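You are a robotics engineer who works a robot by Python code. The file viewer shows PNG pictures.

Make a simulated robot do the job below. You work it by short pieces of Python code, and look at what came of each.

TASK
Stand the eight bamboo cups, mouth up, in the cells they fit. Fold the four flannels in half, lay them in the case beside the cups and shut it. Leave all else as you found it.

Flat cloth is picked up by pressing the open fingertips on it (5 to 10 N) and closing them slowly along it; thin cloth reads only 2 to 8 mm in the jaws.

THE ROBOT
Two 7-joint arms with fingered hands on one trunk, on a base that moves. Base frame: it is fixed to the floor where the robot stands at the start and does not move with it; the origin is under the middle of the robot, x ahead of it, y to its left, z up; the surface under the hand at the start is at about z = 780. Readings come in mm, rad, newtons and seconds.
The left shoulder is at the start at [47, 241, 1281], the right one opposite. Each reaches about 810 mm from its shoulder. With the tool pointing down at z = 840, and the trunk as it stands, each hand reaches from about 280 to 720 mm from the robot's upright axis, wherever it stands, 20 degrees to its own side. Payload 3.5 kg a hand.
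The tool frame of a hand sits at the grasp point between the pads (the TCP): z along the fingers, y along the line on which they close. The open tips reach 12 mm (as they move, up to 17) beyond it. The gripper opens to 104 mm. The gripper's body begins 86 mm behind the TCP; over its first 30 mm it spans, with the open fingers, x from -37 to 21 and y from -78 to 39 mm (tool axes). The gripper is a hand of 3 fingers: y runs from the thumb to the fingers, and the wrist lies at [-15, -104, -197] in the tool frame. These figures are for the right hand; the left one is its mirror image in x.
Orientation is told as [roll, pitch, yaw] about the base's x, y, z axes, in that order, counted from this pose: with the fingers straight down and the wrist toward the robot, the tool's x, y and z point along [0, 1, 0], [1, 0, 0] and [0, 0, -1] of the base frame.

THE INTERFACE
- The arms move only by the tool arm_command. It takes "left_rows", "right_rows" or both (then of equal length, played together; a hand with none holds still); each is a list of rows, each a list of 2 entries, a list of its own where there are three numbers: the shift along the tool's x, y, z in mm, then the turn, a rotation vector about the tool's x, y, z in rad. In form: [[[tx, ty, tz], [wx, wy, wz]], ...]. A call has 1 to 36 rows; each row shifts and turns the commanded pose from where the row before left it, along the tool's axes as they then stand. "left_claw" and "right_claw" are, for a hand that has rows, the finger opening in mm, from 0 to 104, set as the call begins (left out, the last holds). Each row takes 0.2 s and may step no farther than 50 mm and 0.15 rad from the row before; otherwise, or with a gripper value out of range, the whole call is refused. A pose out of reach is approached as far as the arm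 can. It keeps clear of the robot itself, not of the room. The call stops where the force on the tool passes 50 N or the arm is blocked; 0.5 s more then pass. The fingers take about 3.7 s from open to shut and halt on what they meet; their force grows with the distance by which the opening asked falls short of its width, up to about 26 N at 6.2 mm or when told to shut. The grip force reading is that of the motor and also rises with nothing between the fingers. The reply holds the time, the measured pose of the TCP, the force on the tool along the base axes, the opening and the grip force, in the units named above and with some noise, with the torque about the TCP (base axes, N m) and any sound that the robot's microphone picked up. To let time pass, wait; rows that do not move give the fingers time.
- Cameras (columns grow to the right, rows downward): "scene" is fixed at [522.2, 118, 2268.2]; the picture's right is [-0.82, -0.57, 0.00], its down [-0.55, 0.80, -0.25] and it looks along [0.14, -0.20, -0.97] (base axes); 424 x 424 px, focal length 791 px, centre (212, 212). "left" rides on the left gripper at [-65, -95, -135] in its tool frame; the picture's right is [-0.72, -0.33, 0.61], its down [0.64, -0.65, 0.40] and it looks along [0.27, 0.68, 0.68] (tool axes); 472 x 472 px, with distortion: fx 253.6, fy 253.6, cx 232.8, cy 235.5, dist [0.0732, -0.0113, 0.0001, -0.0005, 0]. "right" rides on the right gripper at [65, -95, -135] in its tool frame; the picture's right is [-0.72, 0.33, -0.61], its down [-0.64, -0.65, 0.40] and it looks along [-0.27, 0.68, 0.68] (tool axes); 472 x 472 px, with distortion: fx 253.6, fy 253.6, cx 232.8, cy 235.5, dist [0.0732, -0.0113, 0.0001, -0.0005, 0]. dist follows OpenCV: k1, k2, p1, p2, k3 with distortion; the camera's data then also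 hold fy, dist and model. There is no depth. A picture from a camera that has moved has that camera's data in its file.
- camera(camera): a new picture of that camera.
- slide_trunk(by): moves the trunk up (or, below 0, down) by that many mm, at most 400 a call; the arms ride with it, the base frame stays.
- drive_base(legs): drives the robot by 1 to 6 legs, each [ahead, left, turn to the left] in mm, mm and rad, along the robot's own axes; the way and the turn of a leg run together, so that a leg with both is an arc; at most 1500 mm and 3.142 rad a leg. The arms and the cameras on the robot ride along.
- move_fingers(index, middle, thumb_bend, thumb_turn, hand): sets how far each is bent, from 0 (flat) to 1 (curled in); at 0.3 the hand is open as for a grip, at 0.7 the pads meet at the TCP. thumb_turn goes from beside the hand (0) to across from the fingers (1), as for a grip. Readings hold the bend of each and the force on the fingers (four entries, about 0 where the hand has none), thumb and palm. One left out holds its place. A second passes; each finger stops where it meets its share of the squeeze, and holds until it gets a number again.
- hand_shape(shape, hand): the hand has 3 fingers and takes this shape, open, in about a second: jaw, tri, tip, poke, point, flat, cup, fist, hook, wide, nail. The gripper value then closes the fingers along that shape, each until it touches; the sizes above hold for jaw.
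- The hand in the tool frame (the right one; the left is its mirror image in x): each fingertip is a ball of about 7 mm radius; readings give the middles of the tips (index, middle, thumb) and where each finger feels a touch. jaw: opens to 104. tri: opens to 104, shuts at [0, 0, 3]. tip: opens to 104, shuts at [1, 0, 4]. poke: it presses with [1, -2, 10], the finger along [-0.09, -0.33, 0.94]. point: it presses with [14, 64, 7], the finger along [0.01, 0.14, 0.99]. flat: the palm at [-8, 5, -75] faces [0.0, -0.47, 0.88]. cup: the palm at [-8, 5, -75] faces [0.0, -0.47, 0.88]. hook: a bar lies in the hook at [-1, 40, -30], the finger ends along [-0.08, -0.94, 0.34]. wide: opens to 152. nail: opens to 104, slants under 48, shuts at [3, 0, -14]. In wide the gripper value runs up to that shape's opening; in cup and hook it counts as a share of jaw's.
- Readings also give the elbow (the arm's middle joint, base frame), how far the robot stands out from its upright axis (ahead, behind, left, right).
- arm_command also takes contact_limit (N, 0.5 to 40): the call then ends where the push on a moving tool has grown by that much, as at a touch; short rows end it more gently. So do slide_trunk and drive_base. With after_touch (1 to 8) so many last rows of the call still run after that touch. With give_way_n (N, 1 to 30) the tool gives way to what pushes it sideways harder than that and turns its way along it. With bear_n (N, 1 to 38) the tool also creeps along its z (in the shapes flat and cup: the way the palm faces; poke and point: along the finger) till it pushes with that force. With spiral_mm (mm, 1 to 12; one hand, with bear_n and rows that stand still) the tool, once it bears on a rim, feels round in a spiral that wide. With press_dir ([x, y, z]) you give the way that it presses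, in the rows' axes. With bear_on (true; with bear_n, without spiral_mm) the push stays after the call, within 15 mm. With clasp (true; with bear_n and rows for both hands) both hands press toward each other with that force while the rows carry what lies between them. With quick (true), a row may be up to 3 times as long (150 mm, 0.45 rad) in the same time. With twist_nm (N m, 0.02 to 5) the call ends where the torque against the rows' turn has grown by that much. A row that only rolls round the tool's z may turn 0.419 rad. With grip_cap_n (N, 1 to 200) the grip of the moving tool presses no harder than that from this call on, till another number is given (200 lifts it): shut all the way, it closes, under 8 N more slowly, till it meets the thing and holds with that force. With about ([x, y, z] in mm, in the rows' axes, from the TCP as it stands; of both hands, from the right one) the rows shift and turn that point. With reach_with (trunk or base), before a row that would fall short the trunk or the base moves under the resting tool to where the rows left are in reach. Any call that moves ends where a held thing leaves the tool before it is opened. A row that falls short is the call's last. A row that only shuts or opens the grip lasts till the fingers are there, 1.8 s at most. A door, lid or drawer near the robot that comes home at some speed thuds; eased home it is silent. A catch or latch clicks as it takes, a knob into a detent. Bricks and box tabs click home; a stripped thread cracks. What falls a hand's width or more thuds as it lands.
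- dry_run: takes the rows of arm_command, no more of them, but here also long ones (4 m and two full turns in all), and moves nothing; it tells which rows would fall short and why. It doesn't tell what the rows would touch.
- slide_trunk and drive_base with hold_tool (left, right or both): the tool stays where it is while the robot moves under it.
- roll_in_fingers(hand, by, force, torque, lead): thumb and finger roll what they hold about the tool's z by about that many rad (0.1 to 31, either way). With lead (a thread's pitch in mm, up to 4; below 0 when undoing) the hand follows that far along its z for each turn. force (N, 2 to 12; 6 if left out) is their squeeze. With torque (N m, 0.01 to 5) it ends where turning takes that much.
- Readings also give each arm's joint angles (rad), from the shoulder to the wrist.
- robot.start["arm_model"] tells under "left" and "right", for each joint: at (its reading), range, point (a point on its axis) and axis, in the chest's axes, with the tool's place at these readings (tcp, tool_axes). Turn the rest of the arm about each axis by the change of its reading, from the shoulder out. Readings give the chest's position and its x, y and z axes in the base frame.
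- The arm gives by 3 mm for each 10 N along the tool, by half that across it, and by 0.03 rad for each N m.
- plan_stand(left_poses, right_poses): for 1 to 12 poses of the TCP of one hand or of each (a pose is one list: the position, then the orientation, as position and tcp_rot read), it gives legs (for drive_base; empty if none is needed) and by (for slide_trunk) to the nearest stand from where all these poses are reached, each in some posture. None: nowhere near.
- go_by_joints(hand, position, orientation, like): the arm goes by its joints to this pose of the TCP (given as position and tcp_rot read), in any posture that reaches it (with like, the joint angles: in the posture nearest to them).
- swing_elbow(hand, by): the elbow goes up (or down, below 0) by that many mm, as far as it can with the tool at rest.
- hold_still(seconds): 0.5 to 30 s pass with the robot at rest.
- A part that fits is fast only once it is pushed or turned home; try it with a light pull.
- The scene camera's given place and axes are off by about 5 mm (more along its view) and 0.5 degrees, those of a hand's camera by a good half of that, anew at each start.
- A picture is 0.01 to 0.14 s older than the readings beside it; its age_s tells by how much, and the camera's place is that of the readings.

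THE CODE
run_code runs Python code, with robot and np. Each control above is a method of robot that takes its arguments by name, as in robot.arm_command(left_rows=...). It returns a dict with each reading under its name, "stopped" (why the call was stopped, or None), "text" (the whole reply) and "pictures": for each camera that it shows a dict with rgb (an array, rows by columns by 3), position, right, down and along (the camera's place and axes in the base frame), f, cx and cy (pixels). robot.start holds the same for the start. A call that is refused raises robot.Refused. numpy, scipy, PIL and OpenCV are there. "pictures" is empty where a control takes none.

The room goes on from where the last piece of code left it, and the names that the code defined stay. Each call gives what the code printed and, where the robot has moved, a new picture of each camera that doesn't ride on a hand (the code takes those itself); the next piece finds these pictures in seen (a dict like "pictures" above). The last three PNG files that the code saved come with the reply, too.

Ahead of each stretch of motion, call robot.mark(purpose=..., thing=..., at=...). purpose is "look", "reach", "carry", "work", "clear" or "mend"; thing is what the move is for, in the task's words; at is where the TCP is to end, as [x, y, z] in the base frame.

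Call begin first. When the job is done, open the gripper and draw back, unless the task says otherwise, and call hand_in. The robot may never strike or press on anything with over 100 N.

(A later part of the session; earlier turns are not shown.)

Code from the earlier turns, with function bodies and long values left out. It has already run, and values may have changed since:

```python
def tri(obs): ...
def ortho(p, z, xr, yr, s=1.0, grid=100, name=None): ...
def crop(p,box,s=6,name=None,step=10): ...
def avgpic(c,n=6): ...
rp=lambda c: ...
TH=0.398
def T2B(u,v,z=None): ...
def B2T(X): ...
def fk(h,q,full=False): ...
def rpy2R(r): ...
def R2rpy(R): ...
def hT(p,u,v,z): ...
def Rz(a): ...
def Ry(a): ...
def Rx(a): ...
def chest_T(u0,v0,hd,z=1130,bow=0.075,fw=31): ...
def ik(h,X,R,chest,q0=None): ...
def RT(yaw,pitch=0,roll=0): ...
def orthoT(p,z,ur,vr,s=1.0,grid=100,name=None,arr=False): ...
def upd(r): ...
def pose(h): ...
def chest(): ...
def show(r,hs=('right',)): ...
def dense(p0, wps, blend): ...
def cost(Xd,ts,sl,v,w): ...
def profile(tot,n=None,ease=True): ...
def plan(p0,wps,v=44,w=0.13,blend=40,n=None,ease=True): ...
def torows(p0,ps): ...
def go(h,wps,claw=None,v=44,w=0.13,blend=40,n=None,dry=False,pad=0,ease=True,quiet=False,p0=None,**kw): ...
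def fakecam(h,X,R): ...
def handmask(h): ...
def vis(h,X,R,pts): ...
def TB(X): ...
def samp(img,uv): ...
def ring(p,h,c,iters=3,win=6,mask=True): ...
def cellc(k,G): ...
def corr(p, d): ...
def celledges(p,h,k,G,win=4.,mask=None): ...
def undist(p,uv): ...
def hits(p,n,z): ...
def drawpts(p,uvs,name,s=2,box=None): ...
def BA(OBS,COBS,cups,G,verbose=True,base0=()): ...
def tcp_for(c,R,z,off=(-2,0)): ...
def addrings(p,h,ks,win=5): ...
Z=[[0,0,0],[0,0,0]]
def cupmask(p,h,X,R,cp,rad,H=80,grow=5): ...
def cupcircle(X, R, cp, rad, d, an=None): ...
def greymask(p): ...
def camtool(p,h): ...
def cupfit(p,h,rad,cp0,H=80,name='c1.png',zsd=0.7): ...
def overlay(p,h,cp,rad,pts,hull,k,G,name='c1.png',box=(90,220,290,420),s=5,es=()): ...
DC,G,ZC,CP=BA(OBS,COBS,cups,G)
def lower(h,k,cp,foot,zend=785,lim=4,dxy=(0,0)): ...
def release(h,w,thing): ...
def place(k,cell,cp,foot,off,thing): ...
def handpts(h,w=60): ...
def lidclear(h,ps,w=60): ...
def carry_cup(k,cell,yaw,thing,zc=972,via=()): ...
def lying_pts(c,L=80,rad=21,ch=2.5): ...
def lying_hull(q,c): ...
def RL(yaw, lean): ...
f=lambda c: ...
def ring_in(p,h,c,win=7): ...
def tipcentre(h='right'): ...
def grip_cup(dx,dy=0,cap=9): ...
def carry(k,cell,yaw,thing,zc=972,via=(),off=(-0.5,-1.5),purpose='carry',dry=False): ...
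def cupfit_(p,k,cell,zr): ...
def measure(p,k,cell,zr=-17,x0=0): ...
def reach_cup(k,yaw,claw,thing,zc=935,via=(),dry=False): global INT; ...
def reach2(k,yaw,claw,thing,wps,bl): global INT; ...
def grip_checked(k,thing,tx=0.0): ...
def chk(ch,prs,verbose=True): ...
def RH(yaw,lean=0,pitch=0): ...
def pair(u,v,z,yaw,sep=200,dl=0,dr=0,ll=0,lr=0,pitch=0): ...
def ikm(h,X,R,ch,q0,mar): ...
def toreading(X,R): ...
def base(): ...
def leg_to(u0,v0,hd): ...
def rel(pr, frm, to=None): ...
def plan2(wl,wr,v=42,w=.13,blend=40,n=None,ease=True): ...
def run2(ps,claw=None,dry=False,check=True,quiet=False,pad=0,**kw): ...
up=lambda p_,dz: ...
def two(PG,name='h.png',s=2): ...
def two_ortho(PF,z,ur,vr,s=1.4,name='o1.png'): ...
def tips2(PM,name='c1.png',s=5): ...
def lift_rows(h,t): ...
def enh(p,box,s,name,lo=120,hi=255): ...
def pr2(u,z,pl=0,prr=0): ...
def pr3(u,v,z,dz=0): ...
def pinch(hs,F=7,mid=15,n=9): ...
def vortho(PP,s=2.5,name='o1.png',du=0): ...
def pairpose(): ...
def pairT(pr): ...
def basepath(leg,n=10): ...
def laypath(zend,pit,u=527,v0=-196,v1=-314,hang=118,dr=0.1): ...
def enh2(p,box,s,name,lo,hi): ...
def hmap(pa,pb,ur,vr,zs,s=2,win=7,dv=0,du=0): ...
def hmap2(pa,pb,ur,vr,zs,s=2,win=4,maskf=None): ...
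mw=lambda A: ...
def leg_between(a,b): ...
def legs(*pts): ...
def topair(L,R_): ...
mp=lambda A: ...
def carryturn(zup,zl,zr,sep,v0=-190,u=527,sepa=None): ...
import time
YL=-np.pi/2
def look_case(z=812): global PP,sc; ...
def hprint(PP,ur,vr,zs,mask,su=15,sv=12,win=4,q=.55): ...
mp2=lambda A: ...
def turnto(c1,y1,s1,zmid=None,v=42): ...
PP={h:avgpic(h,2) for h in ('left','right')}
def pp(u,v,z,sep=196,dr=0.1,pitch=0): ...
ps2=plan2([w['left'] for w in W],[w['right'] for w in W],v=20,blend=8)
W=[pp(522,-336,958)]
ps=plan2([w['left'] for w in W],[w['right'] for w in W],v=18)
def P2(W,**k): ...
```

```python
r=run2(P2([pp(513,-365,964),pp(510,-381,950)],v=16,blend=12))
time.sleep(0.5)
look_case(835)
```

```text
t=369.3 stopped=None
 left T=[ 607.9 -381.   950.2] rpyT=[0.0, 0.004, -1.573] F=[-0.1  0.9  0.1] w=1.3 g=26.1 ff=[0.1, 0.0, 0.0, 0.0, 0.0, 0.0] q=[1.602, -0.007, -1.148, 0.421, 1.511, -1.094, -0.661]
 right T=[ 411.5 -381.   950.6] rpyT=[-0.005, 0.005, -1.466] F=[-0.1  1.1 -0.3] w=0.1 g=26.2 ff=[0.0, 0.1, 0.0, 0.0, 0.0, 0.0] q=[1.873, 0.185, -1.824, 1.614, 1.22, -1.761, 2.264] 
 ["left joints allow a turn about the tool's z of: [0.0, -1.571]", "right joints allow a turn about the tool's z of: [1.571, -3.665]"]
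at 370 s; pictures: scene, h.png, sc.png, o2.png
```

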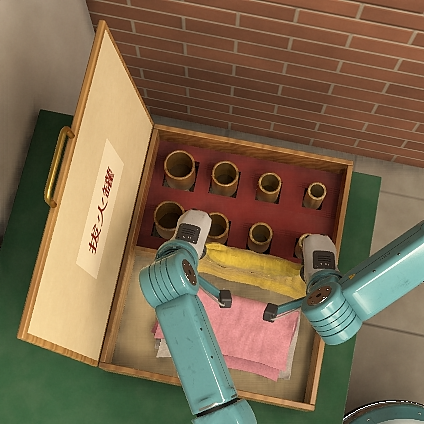

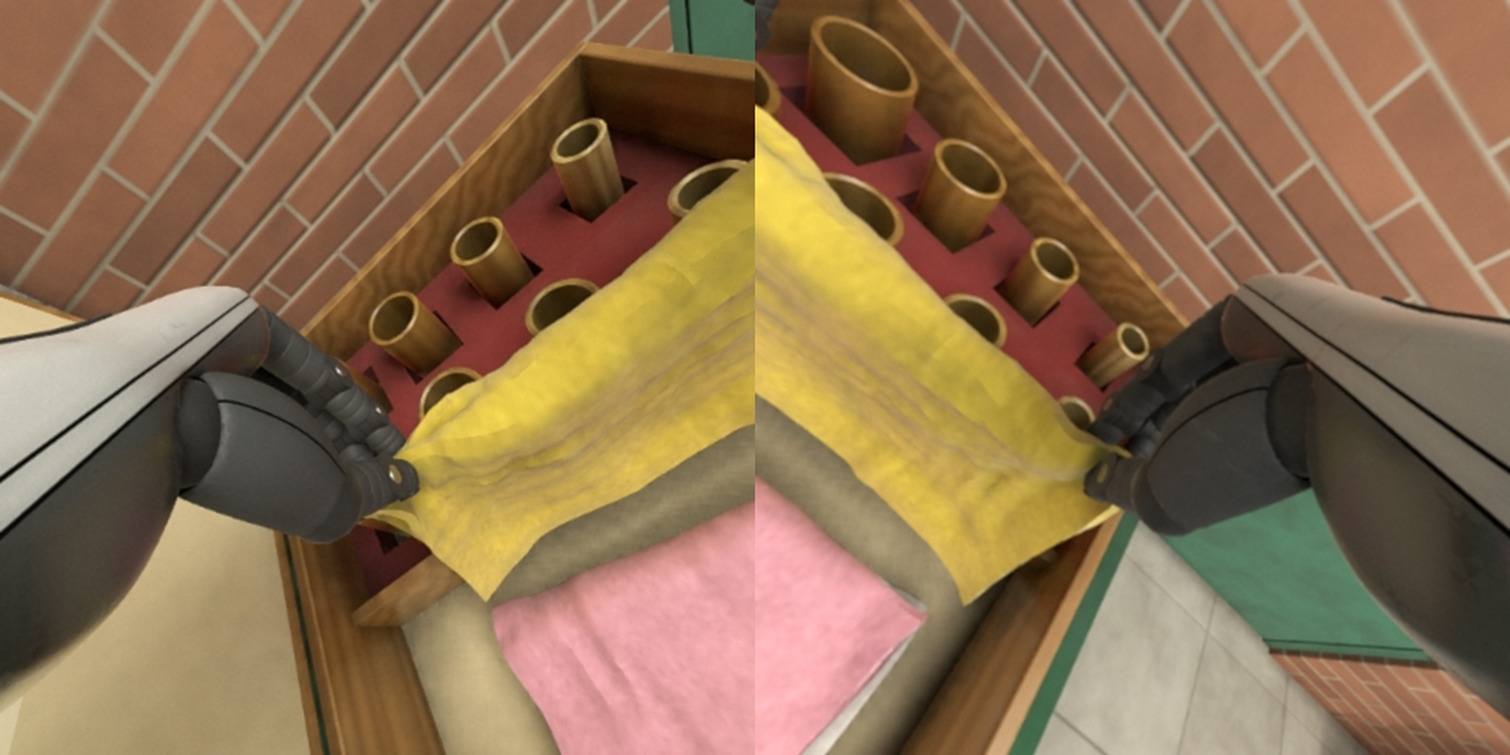

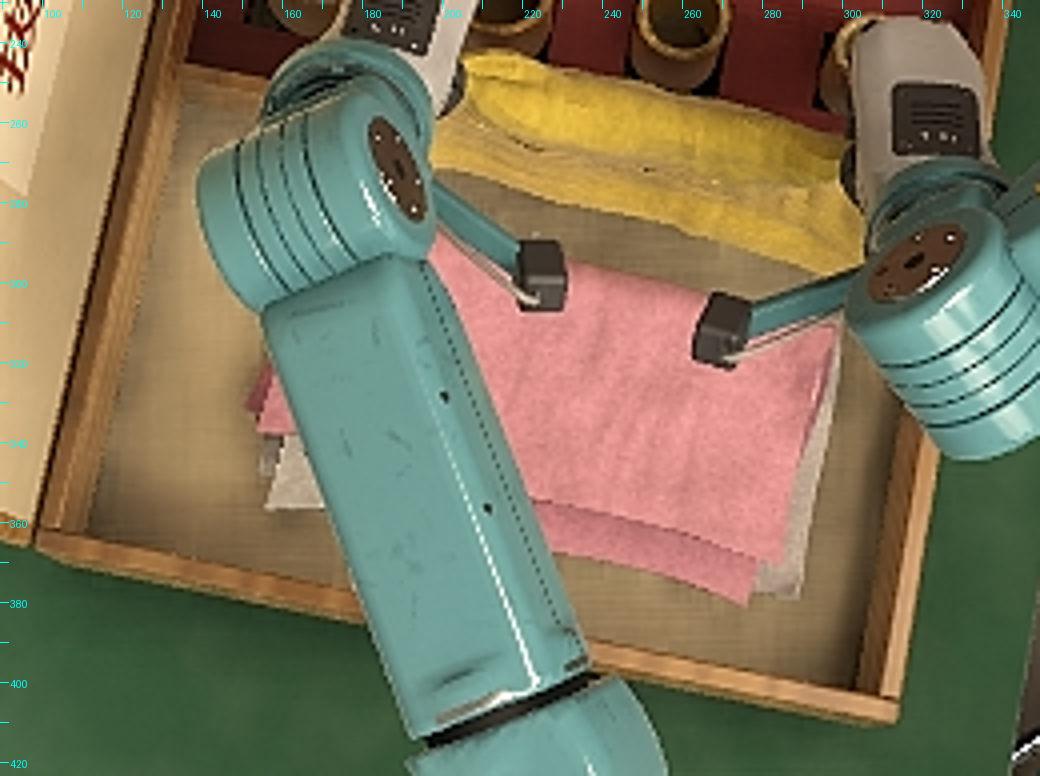

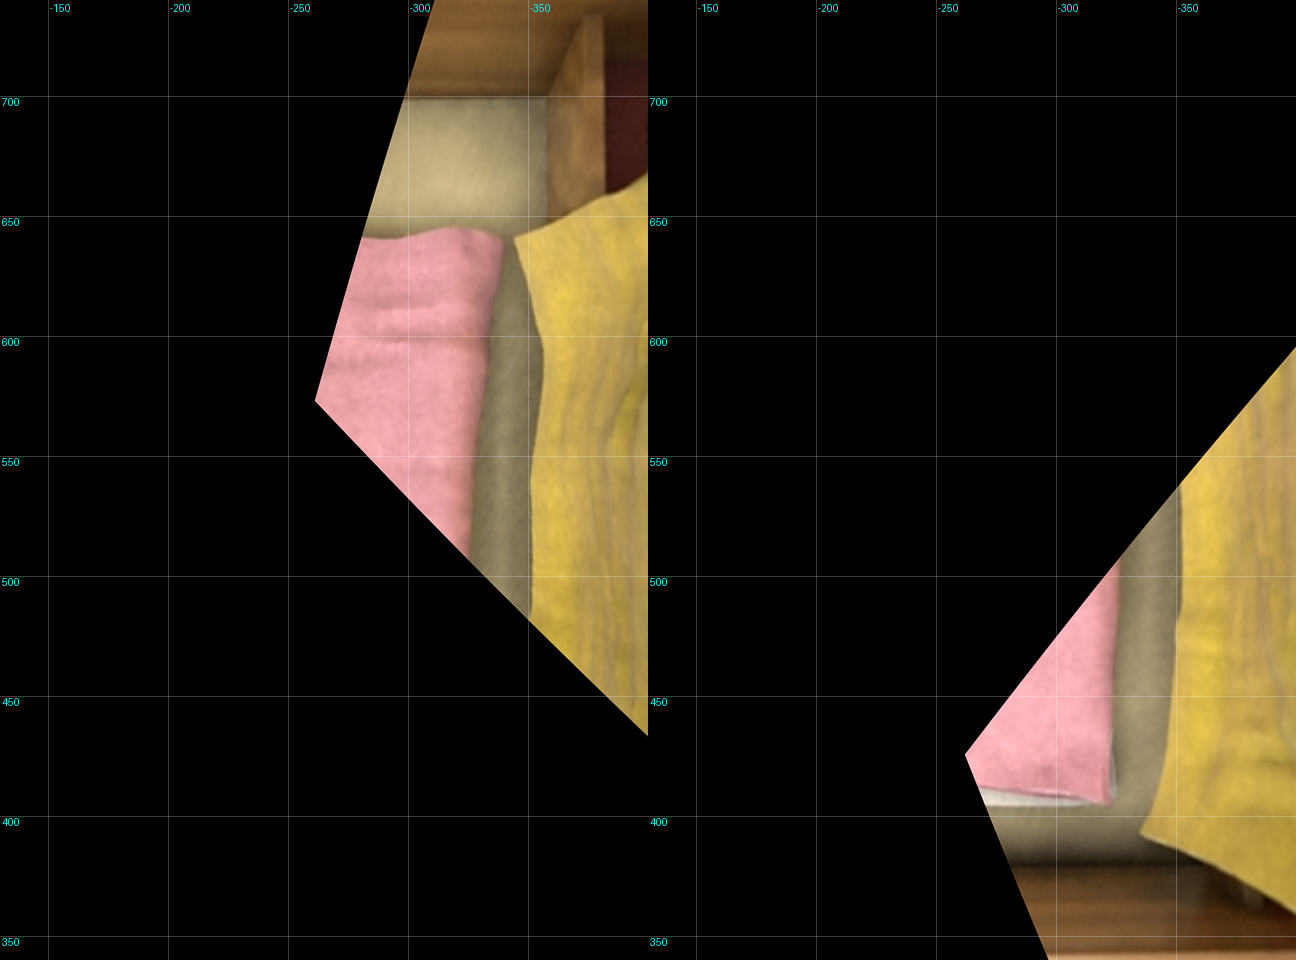

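```python
r=run2(P2([pp(511,-368,927),pp(517,-298,878),pp(523,-227,838)],v=16,blend=15))
look_case(825)
```

```text
t=373.1 stopped=None
 left T=[ 620.5 -227.3  837.3] rpyT=[-0.007, 0.0, -1.564] F=[ 0.1  0.1 -0.2] w=1.3 g=25.5 ff=[0.0, 0.0, 0.0, 0.1, 0.0, 0.0] q=[1.255, 0.595, -1.197, 1.21, 1.484, -0.941, -0.513]
 right T=[ 425.6 -227.1  837.7] rpyT=[0.004, -0.003, -1.475] F=[ 0.8 -0.6 -0.5] w=0.1 g=25.8 ff=[0.0, 0.0, 0.0, 0.1, 0.0, 0.1] q=[1.412, -0.222, -1.698, 1.321, 0.857, -1.939, 2.398] 
 ["left joints allow a turn about the tool's z of: [0.698, -1.745]", "right joints allow a turn about the tool's z of: [0.524, -2.094]"]
at 373 s; pictures: scene, h.png, sc.png, o2.png
```

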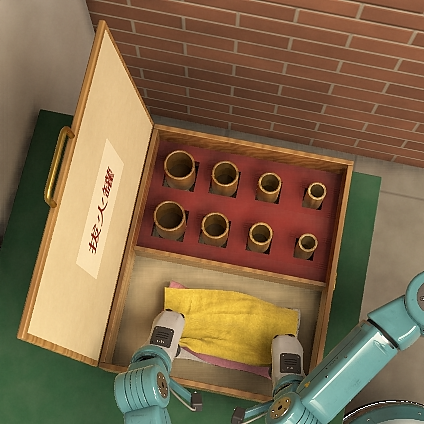

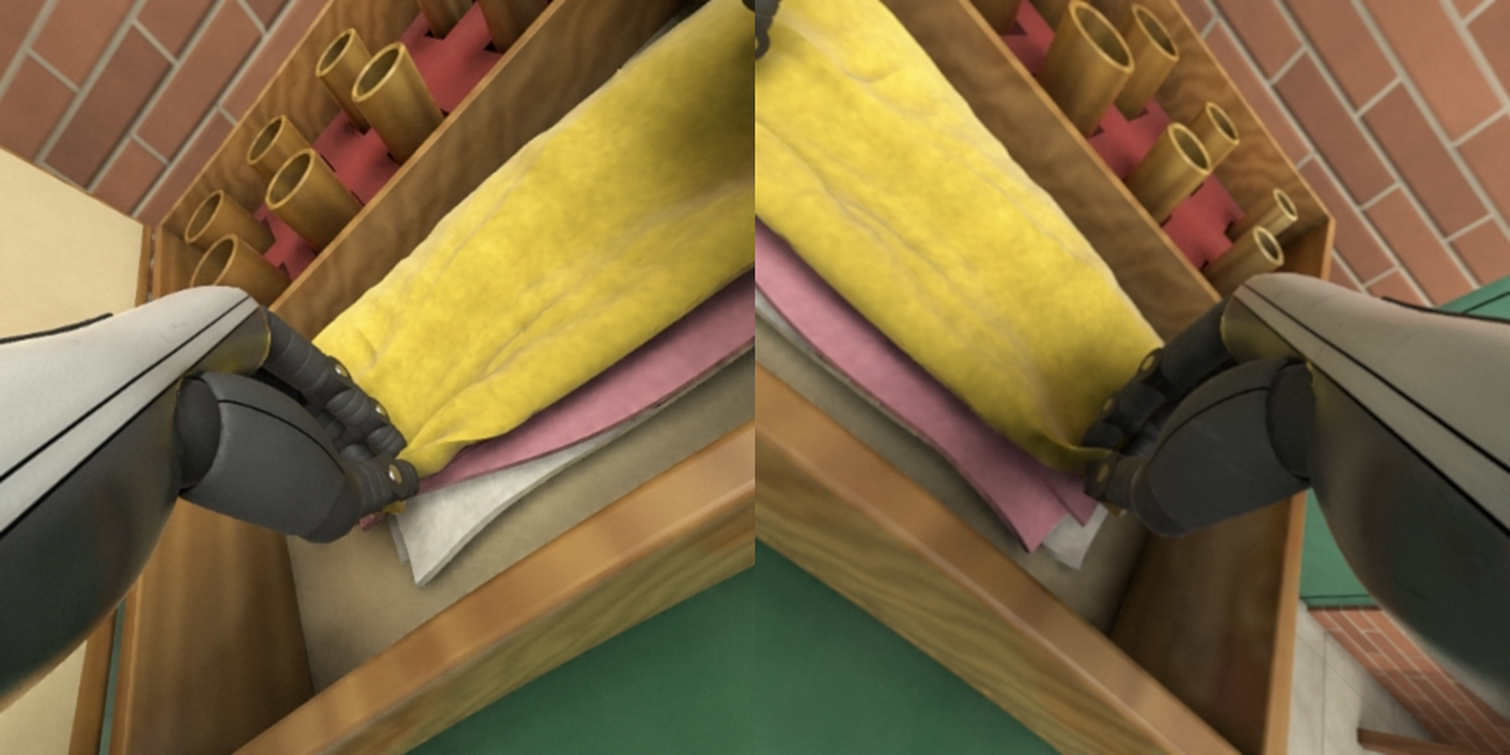

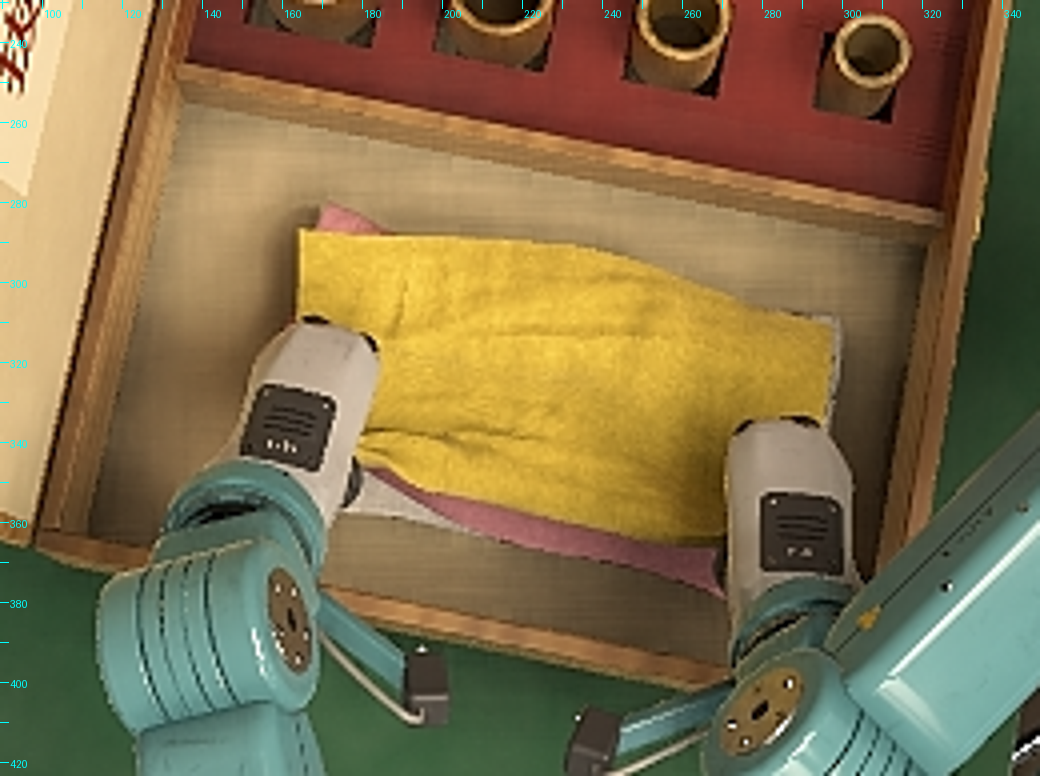

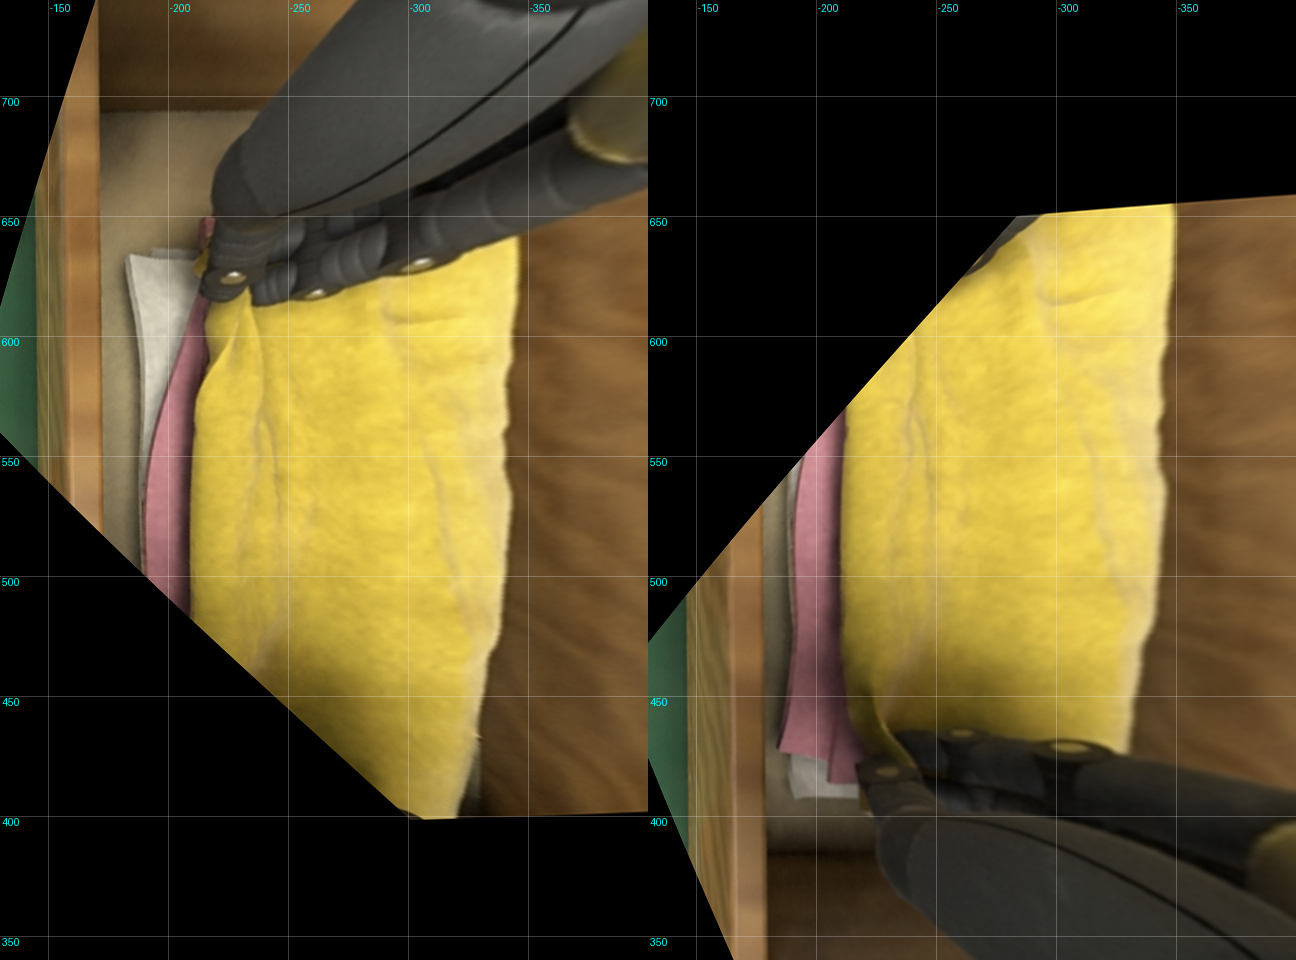

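```python
robot.mark(purpose='clear',thing='yellow flannel',at=T2B(523,-240,955).tolist())
r=upd(robot.arm_command(left_rows=[Z]*4,right_rows=[Z]*4,left_claw=24,right_claw=24)); show(r,('left','right'))
r=run2(P2([pp(523,-222,870),pp(523,-240,955)],v=30,blend=15))
look_case(828)
```

```text
t=374.9 stopped=None
 left T=[ 620.4 -227.2  837.3] rpyT=[-0.007, 0.002, -1.564] F=[ 0.3  0.5 -0.1] w=25.9 g=0.0 ff=[0.1, 0.1, 0.0, 0.0, 0.1, 0.1] q=[1.255, 0.595, -1.197, 1.21, 1.484, -0.942, -0.513]
 right T=[ 425.6 -227.3  837.6] rpyT=[0.004, -0.003, -1.475] F=[ 0.6 -0.4 -0.2] w=25.3 g=0.0 ff=[0.0, 0.1, 0.0, 0.1, 0.0, 0.1] q=[1.412, -0.222, -1.7, 1.323, 0.857, -1.939, 2.398] 
 ['left_mean force: [0.25, 0.24, -0.17]', 'right_mean force: [0.79, -0.42, -0.17]', "left joints allow a turn about the tool's z of: [0.698, -1.745]", "right joints allow a turn about the tool's z of: [0.524, -2.094]"]
t=376.6 stopped=None
 left T=[ 620.1 -239.3  955.3] rpyT=[0.002, -0.005, -1.574] F=[-0.1  0.6  0.5] w=25.9 g=0.1 ff=[0.1, 0.0, 0.0, 0.0, 0.1, 0.0] q=[1.463, 0.614, -1.176, 1.299, 1.525, -1.127, -0.382]
 right T=[ 425.1 -240.1  955.3] rpyT=[-0.005, 0.004, -1.464] F=[ 0.6  0.2 -0.8] w=25.3 g=0.1 ff=[0.1, 0.0, 0.0, 0.0, 0.1, 0.0] q=[1.731, -0.169, -1.635, 1.459, 1.173, -2.009, 2.403] 
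 ["left joints allow a turn about the tool's z of: [0.698, -1.571]", "right joints allow a turn about the tool's z of: [0.873, -4.014]"]
at 377 s; pictures: scene, h.png, sc.png, o2.png
```

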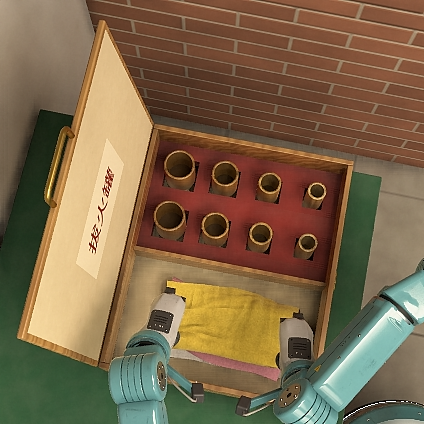

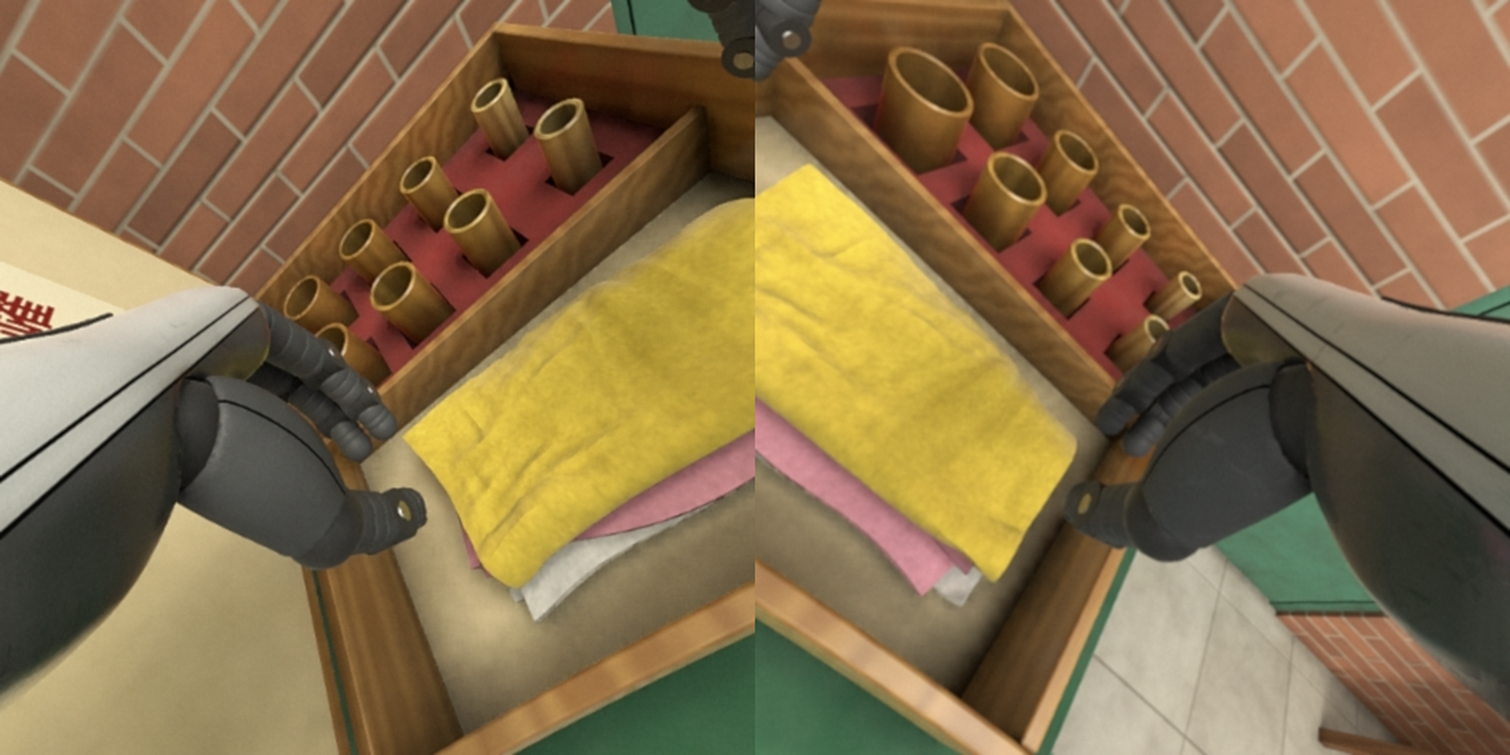

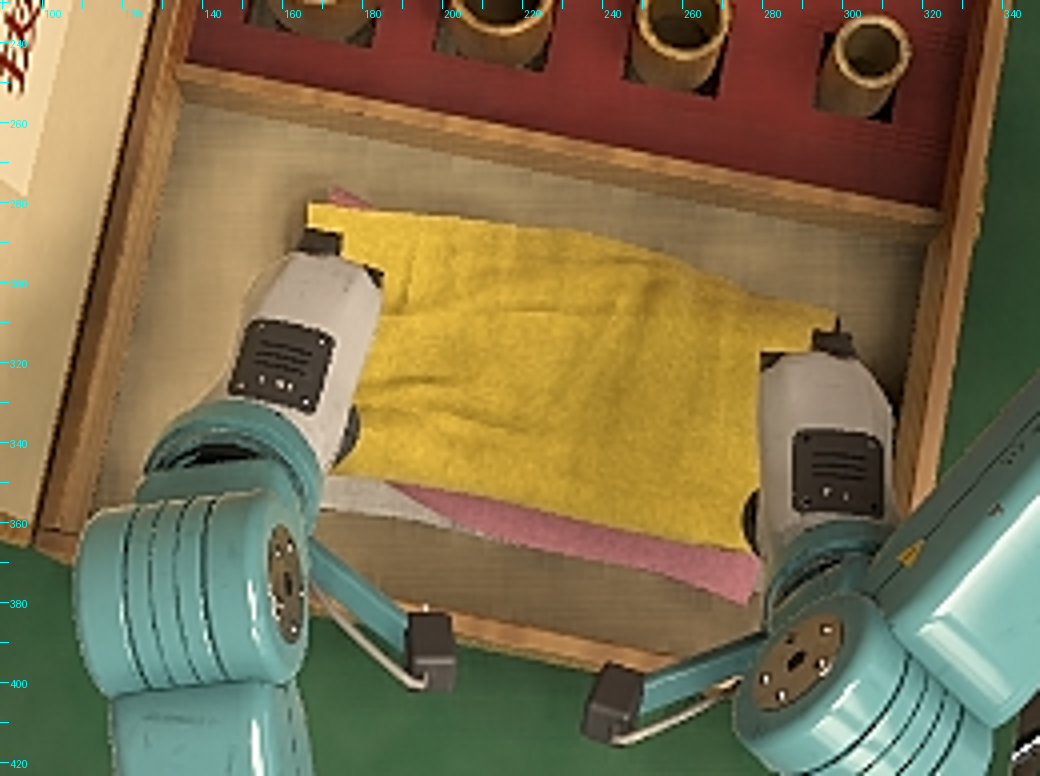

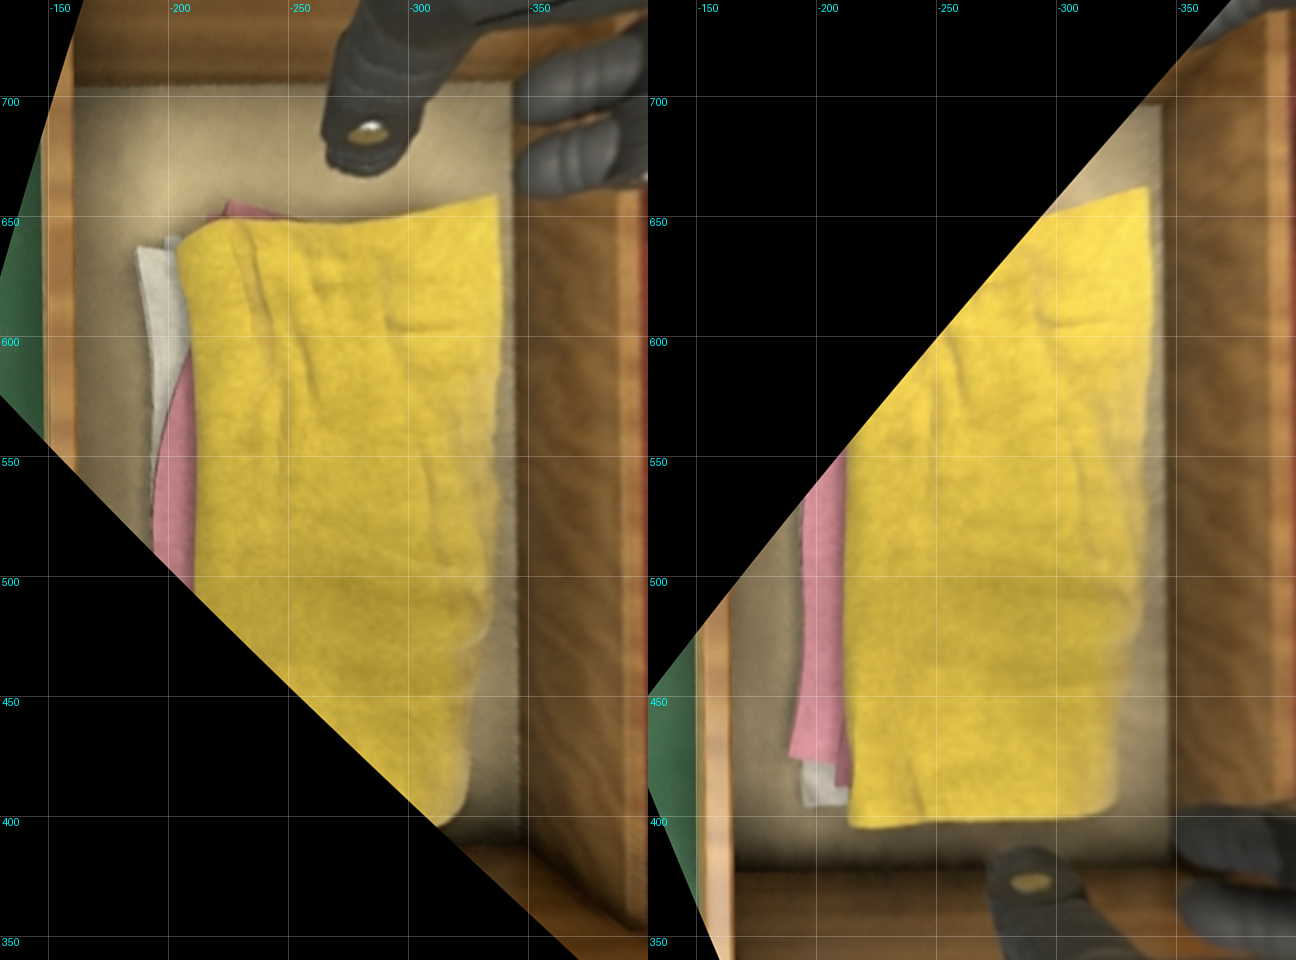

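```python
PP={h:avgpic(h,10) for h in ('left','right')}; PY5=PP
my=lambda A:(A[...,0]>130)&(A[...,2]<.62*A[...,0])&(A[...,1]>.78*A[...,0])
hprint(PP,(390,670),(-352,-200),np.arange(806,856,.5),my,su=15,sv=8,win=3.5,q=.5)
sc=avgpic('scene',8); enh2(sc,(145,260,315,395),6,'sc.png',40,240)
```

```text
v:    -210  -218  -226  -234  -242  -250  -258  -266  -274  -282  -290  -298  -306  -314  -322  -330  -338  -346
660      .     .     .     .     .     .     .     .     .     .     .     .     .  816.5    .     .  825.0 811.5
645      .     .     .     .     .     .     .     .     .     .     .  833.0 835.5 838.0 849.5 841.0 830.5 819.5
630      .     .     .     .     .     .     .     .     .  833.5 832.0 830.5 833.5 833.0 850.0 840.0 831.0 813.5
615      .     .     .     .     .     .     .  829.5 831.0 833.0 835.5 834.0 836.5 837.5 853.5 842.5 832.5 813.5
600      .     .     .     .     .     .  827.5 827.5 830.0 833.0 836.0 835.0 836.5 837.5 836.0 836.0 831.5 813.0
585      .     .     .     .  827.0 832.0 832.0 826.5 826.5 833.0 832.5 836.5 837.0 836.0 835.5 832.5 828.5 810.5
570      .     .     .  828.0 826.0 824.5 826.5 827.0 828.5 834.5 840.0 839.0 840.0 837.5 833.5 831.0 827.0 817.5
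555      .  810.0 829.5 829.5 828.5 828.5 827.5 829.5 832.0 835.0 839.5 839.5 839.5 837.0 833.0 827.5 825.5 814.5
540   839.5 825.0 828.5 828.5 829.5 826.5 826.5 828.0 831.5 837.0 838.5 844.0 840.5 837.5 834.0 828.5 823.0 817.0
525   844.5 824.0 826.5 827.0 828.0 827.0 826.0 824.0 828.5 833.5 835.0 836.0 838.0 836.0 850.5 839.0 825.5 818.0
510   851.5 824.0 827.0 825.0 824.5 824.5 824.0 824.0 826.5 829.0 835.0 837.5 839.5 837.0 849.5 836.0 828.0 817.0
495      .  825.0 827.5 825.5 825.5 825.5 825.5 825.5 828.0 832.0 834.0 835.5 839.5 836.5 833.0 830.5 826.5 816.0
480      .     .  827.0 827.0 827.0 826.0 826.0 827.5 831.0 833.5 837.0 838.5 840.0 839.5 836.5 832.5 824.5    . 
465      .     .     .     .  825.5 824.5 825.5 827.0 832.0 835.0 835.0 837.5 839.0 837.0 833.5 828.0 819.5    . 
450      .     .     .     .     .     .  826.0 831.5 834.0 836.5 841.0 840.5 840.0 838.0 834.0 825.5    .     . 
435      .     .     .     .     .     .     .     .  839.5 842.0 843.0 842.5 840.5 845.5 834.5 823.5    .     . 
420      .     .     .     .     .     .     .     .     .     .  849.5 846.0 841.5 842.5 833.0 822.5 810.0    . 
405      .     .     .     .     .     .     .     .     .     .     .     .     .     .     .     .     .     .
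at 377 s; pictures: sc.png
```

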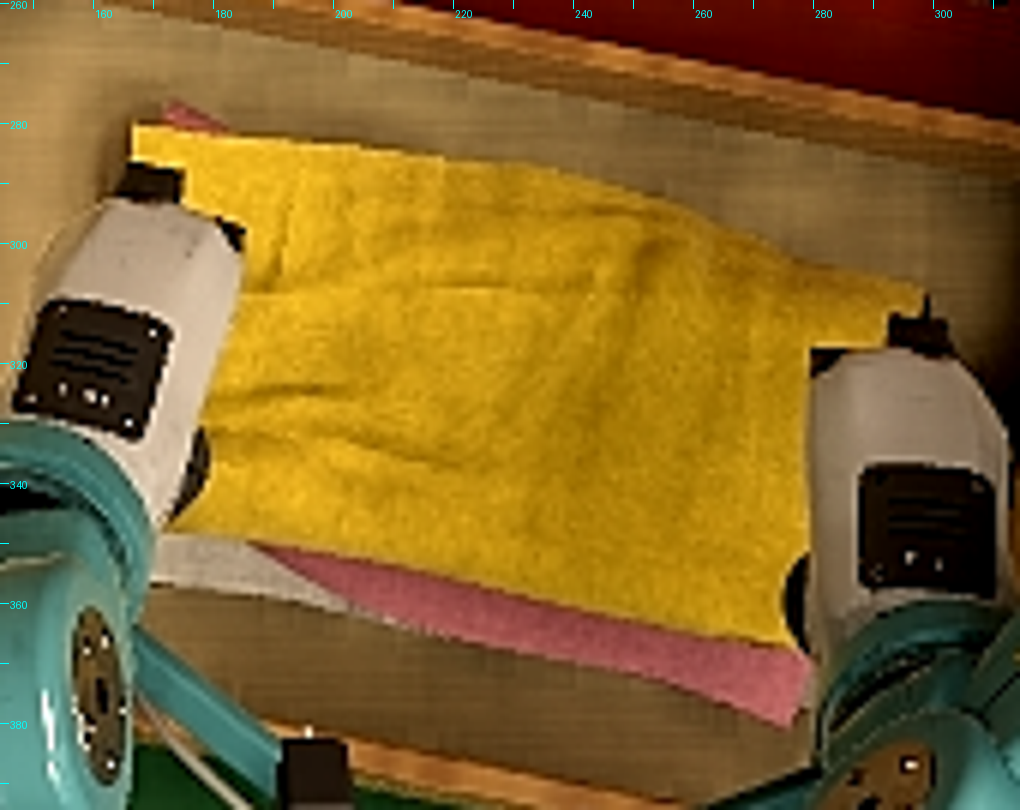

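```python
b=base(); hd=b[2]
Rr=RH(hd); cam=T2B(283,-275,1050); Xr=cam-Rr@np.array([65,-95,-135.]); print(B2T(Xr))
Xl=Xr+Rz(TH+hd)@np.array([10,210,15.])
ps=plan2([(Xl,RH(hd))],[(Xr,Rr)],v=40,w=.12)
print(B2T(Xl),lidclear('left',ps['left'],60))
robot.mark(purpose='reach',thing='purple flannel',at=T2B(738,648,801).tolist())
r=run2(ps,claw=46)
PP={h:avgpic(h,12) for h in ('left','right')}; PY6=PP
two(PP,s=1.6)
I=orthoT(corr(PP['right'],DC['right']),820,(380,490),(-365,-175),s=7,grid=50); I.save('c1.png')
```

```text
[ 323.8 -382.6  915. ]
[ 452. -216.  930.] 96.16676230621965
t=378.9 stopped=None
 left T=[ 452.3 -215.6  929.5] rpyT=[0.005, 0.0, -0.607] F=[0.1 0.7 0.4] w=44.8 g=0.1 ff=[0.0, 0.0, 0.0, 0.0, 0.1, 0.0] q=[1.361, 0.543, -1.346, 2.162, 0.67, -1.723, 1.438]
 right T=[ 323.4 -382.5  915.1] rpyT=[0.002, -0.003, -0.607] F=[ 0.5  0.5 -0.1] w=44.7 g=0.1 ff=[0.1, 0.0, 0.0, 0.0, 0.0, 0.0] q=[1.831, 0.686, -1.913, 2.264, 0.791, -1.367, 1.742] 
 ["left joints allow a turn about the tool's z of: [4.189, -1.571]", "right joints allow a turn about the tool's z of: [1.571, -1.047]"]
at 379 s; pictures: scene, h.png, c1.png
```

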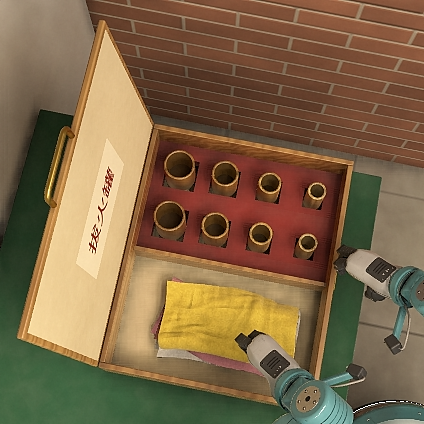

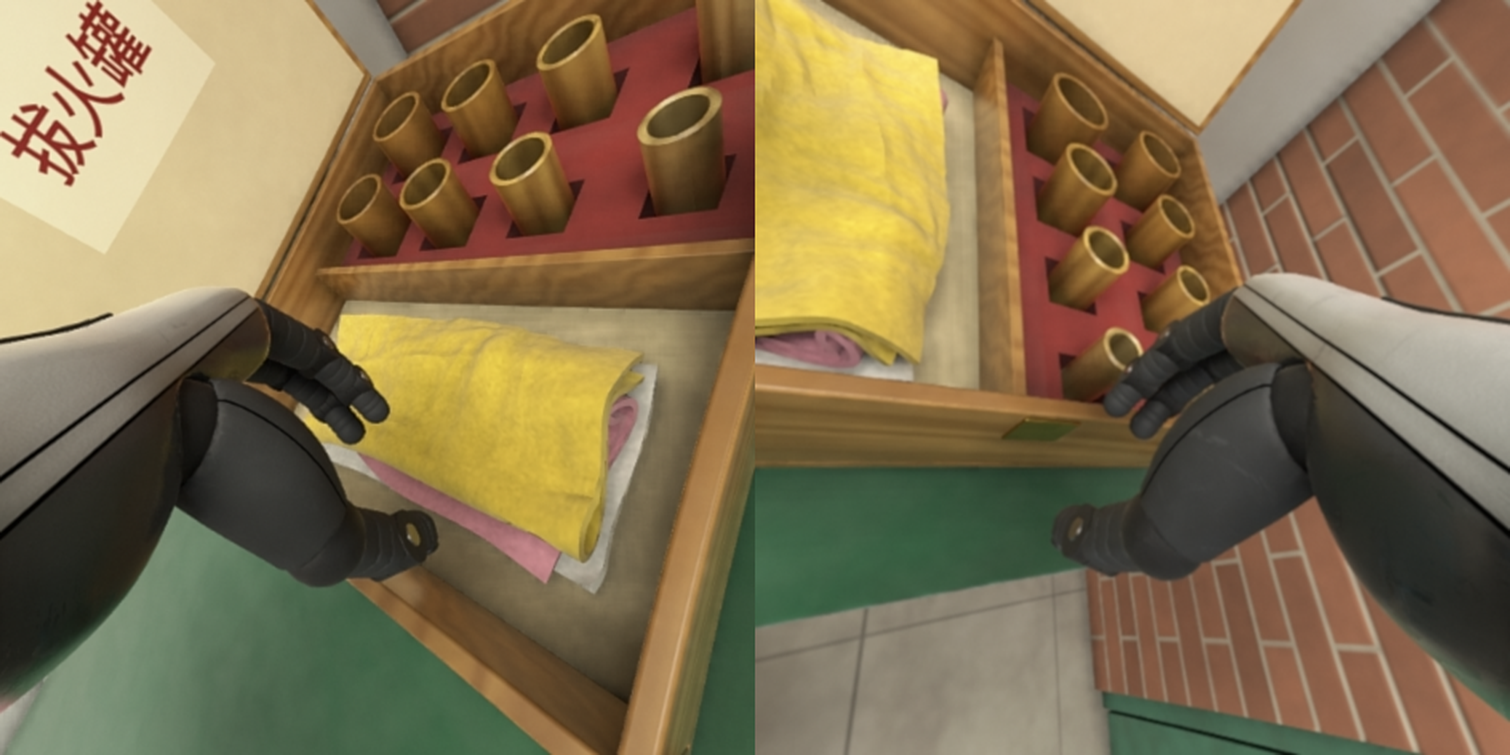

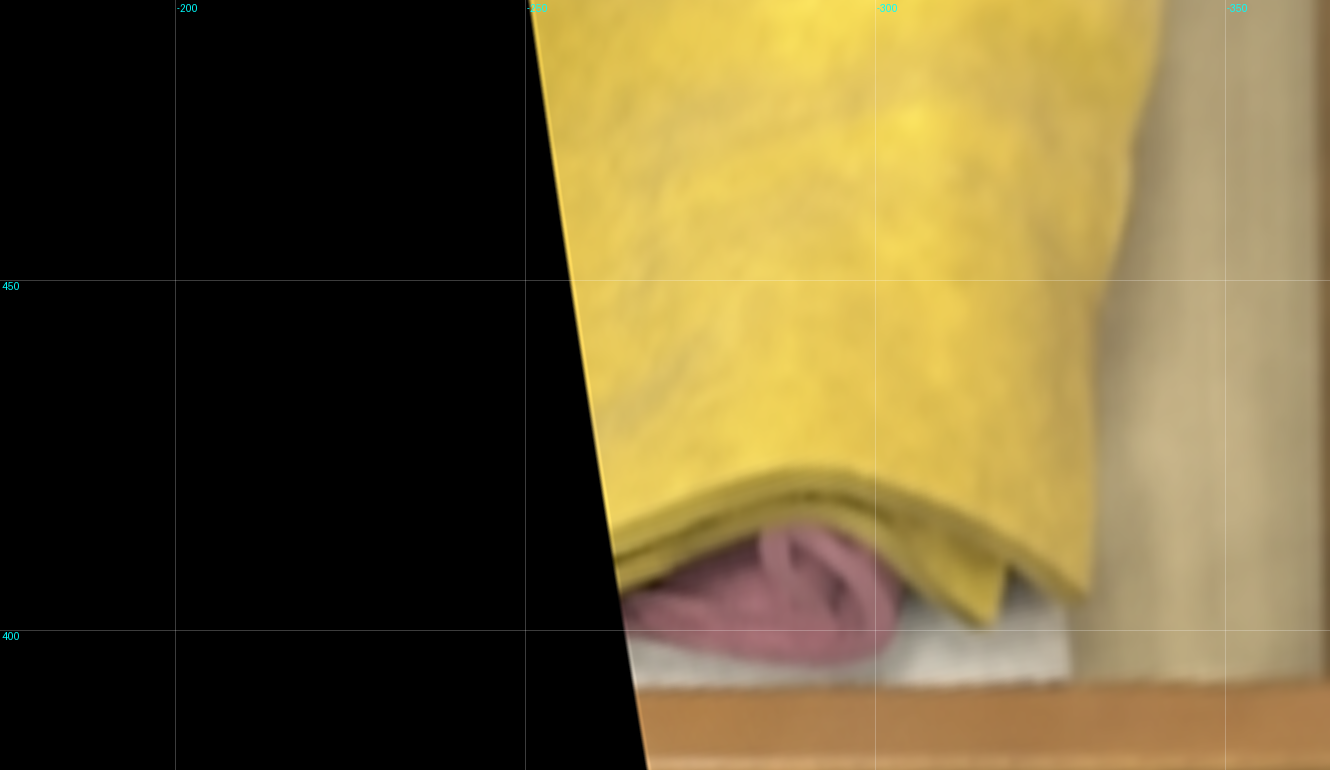

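```python
robot.mark(purpose='reach',thing='purple flannel',at=T2B(738,648,801).tolist())
r=upd(robot.drive_base(legs=legs((2,300,-0.26),(31,622,0.035)))); show(r,('left','right')); print(base())
PP={h:avgpic(h,4) for h in ('left','right')}; PV0=PP
two(PP,s=1.6)
two_ortho(PP,787,(560,920),(470,820),s=2,name='o2.png')
```

```text
t=382.9 stopped=None
 left T=[494.7 726.8 929.6] rpyT=[0.005, 0.002, 0.036] F=[0.3 0.4 0.5] w=44.8 g=0.1 ff=[0.0, 0.1, 0.0, 0.1, 0.0, 0.0] q=[1.361, 0.541, -1.344, 2.159, 0.674, -1.721, 1.435]
 right T=[491.5 516.7 914.9] rpyT=[0.002, -0.004, 0.037] F=[ 0.2  0.6 -0.1] w=44.7 g=0.2 ff=[0.0, 0.0, 0.0, 0.0, 0.0, 0.0] q=[1.831, 0.682, -1.913, 2.264, 0.792, -1.37, 1.747]
(np.float64(27.399846501146698), np.float64(625.5768365370585), 0.03899999999999998)
at 383 s; pictures: scene, h.png, o2.png
```

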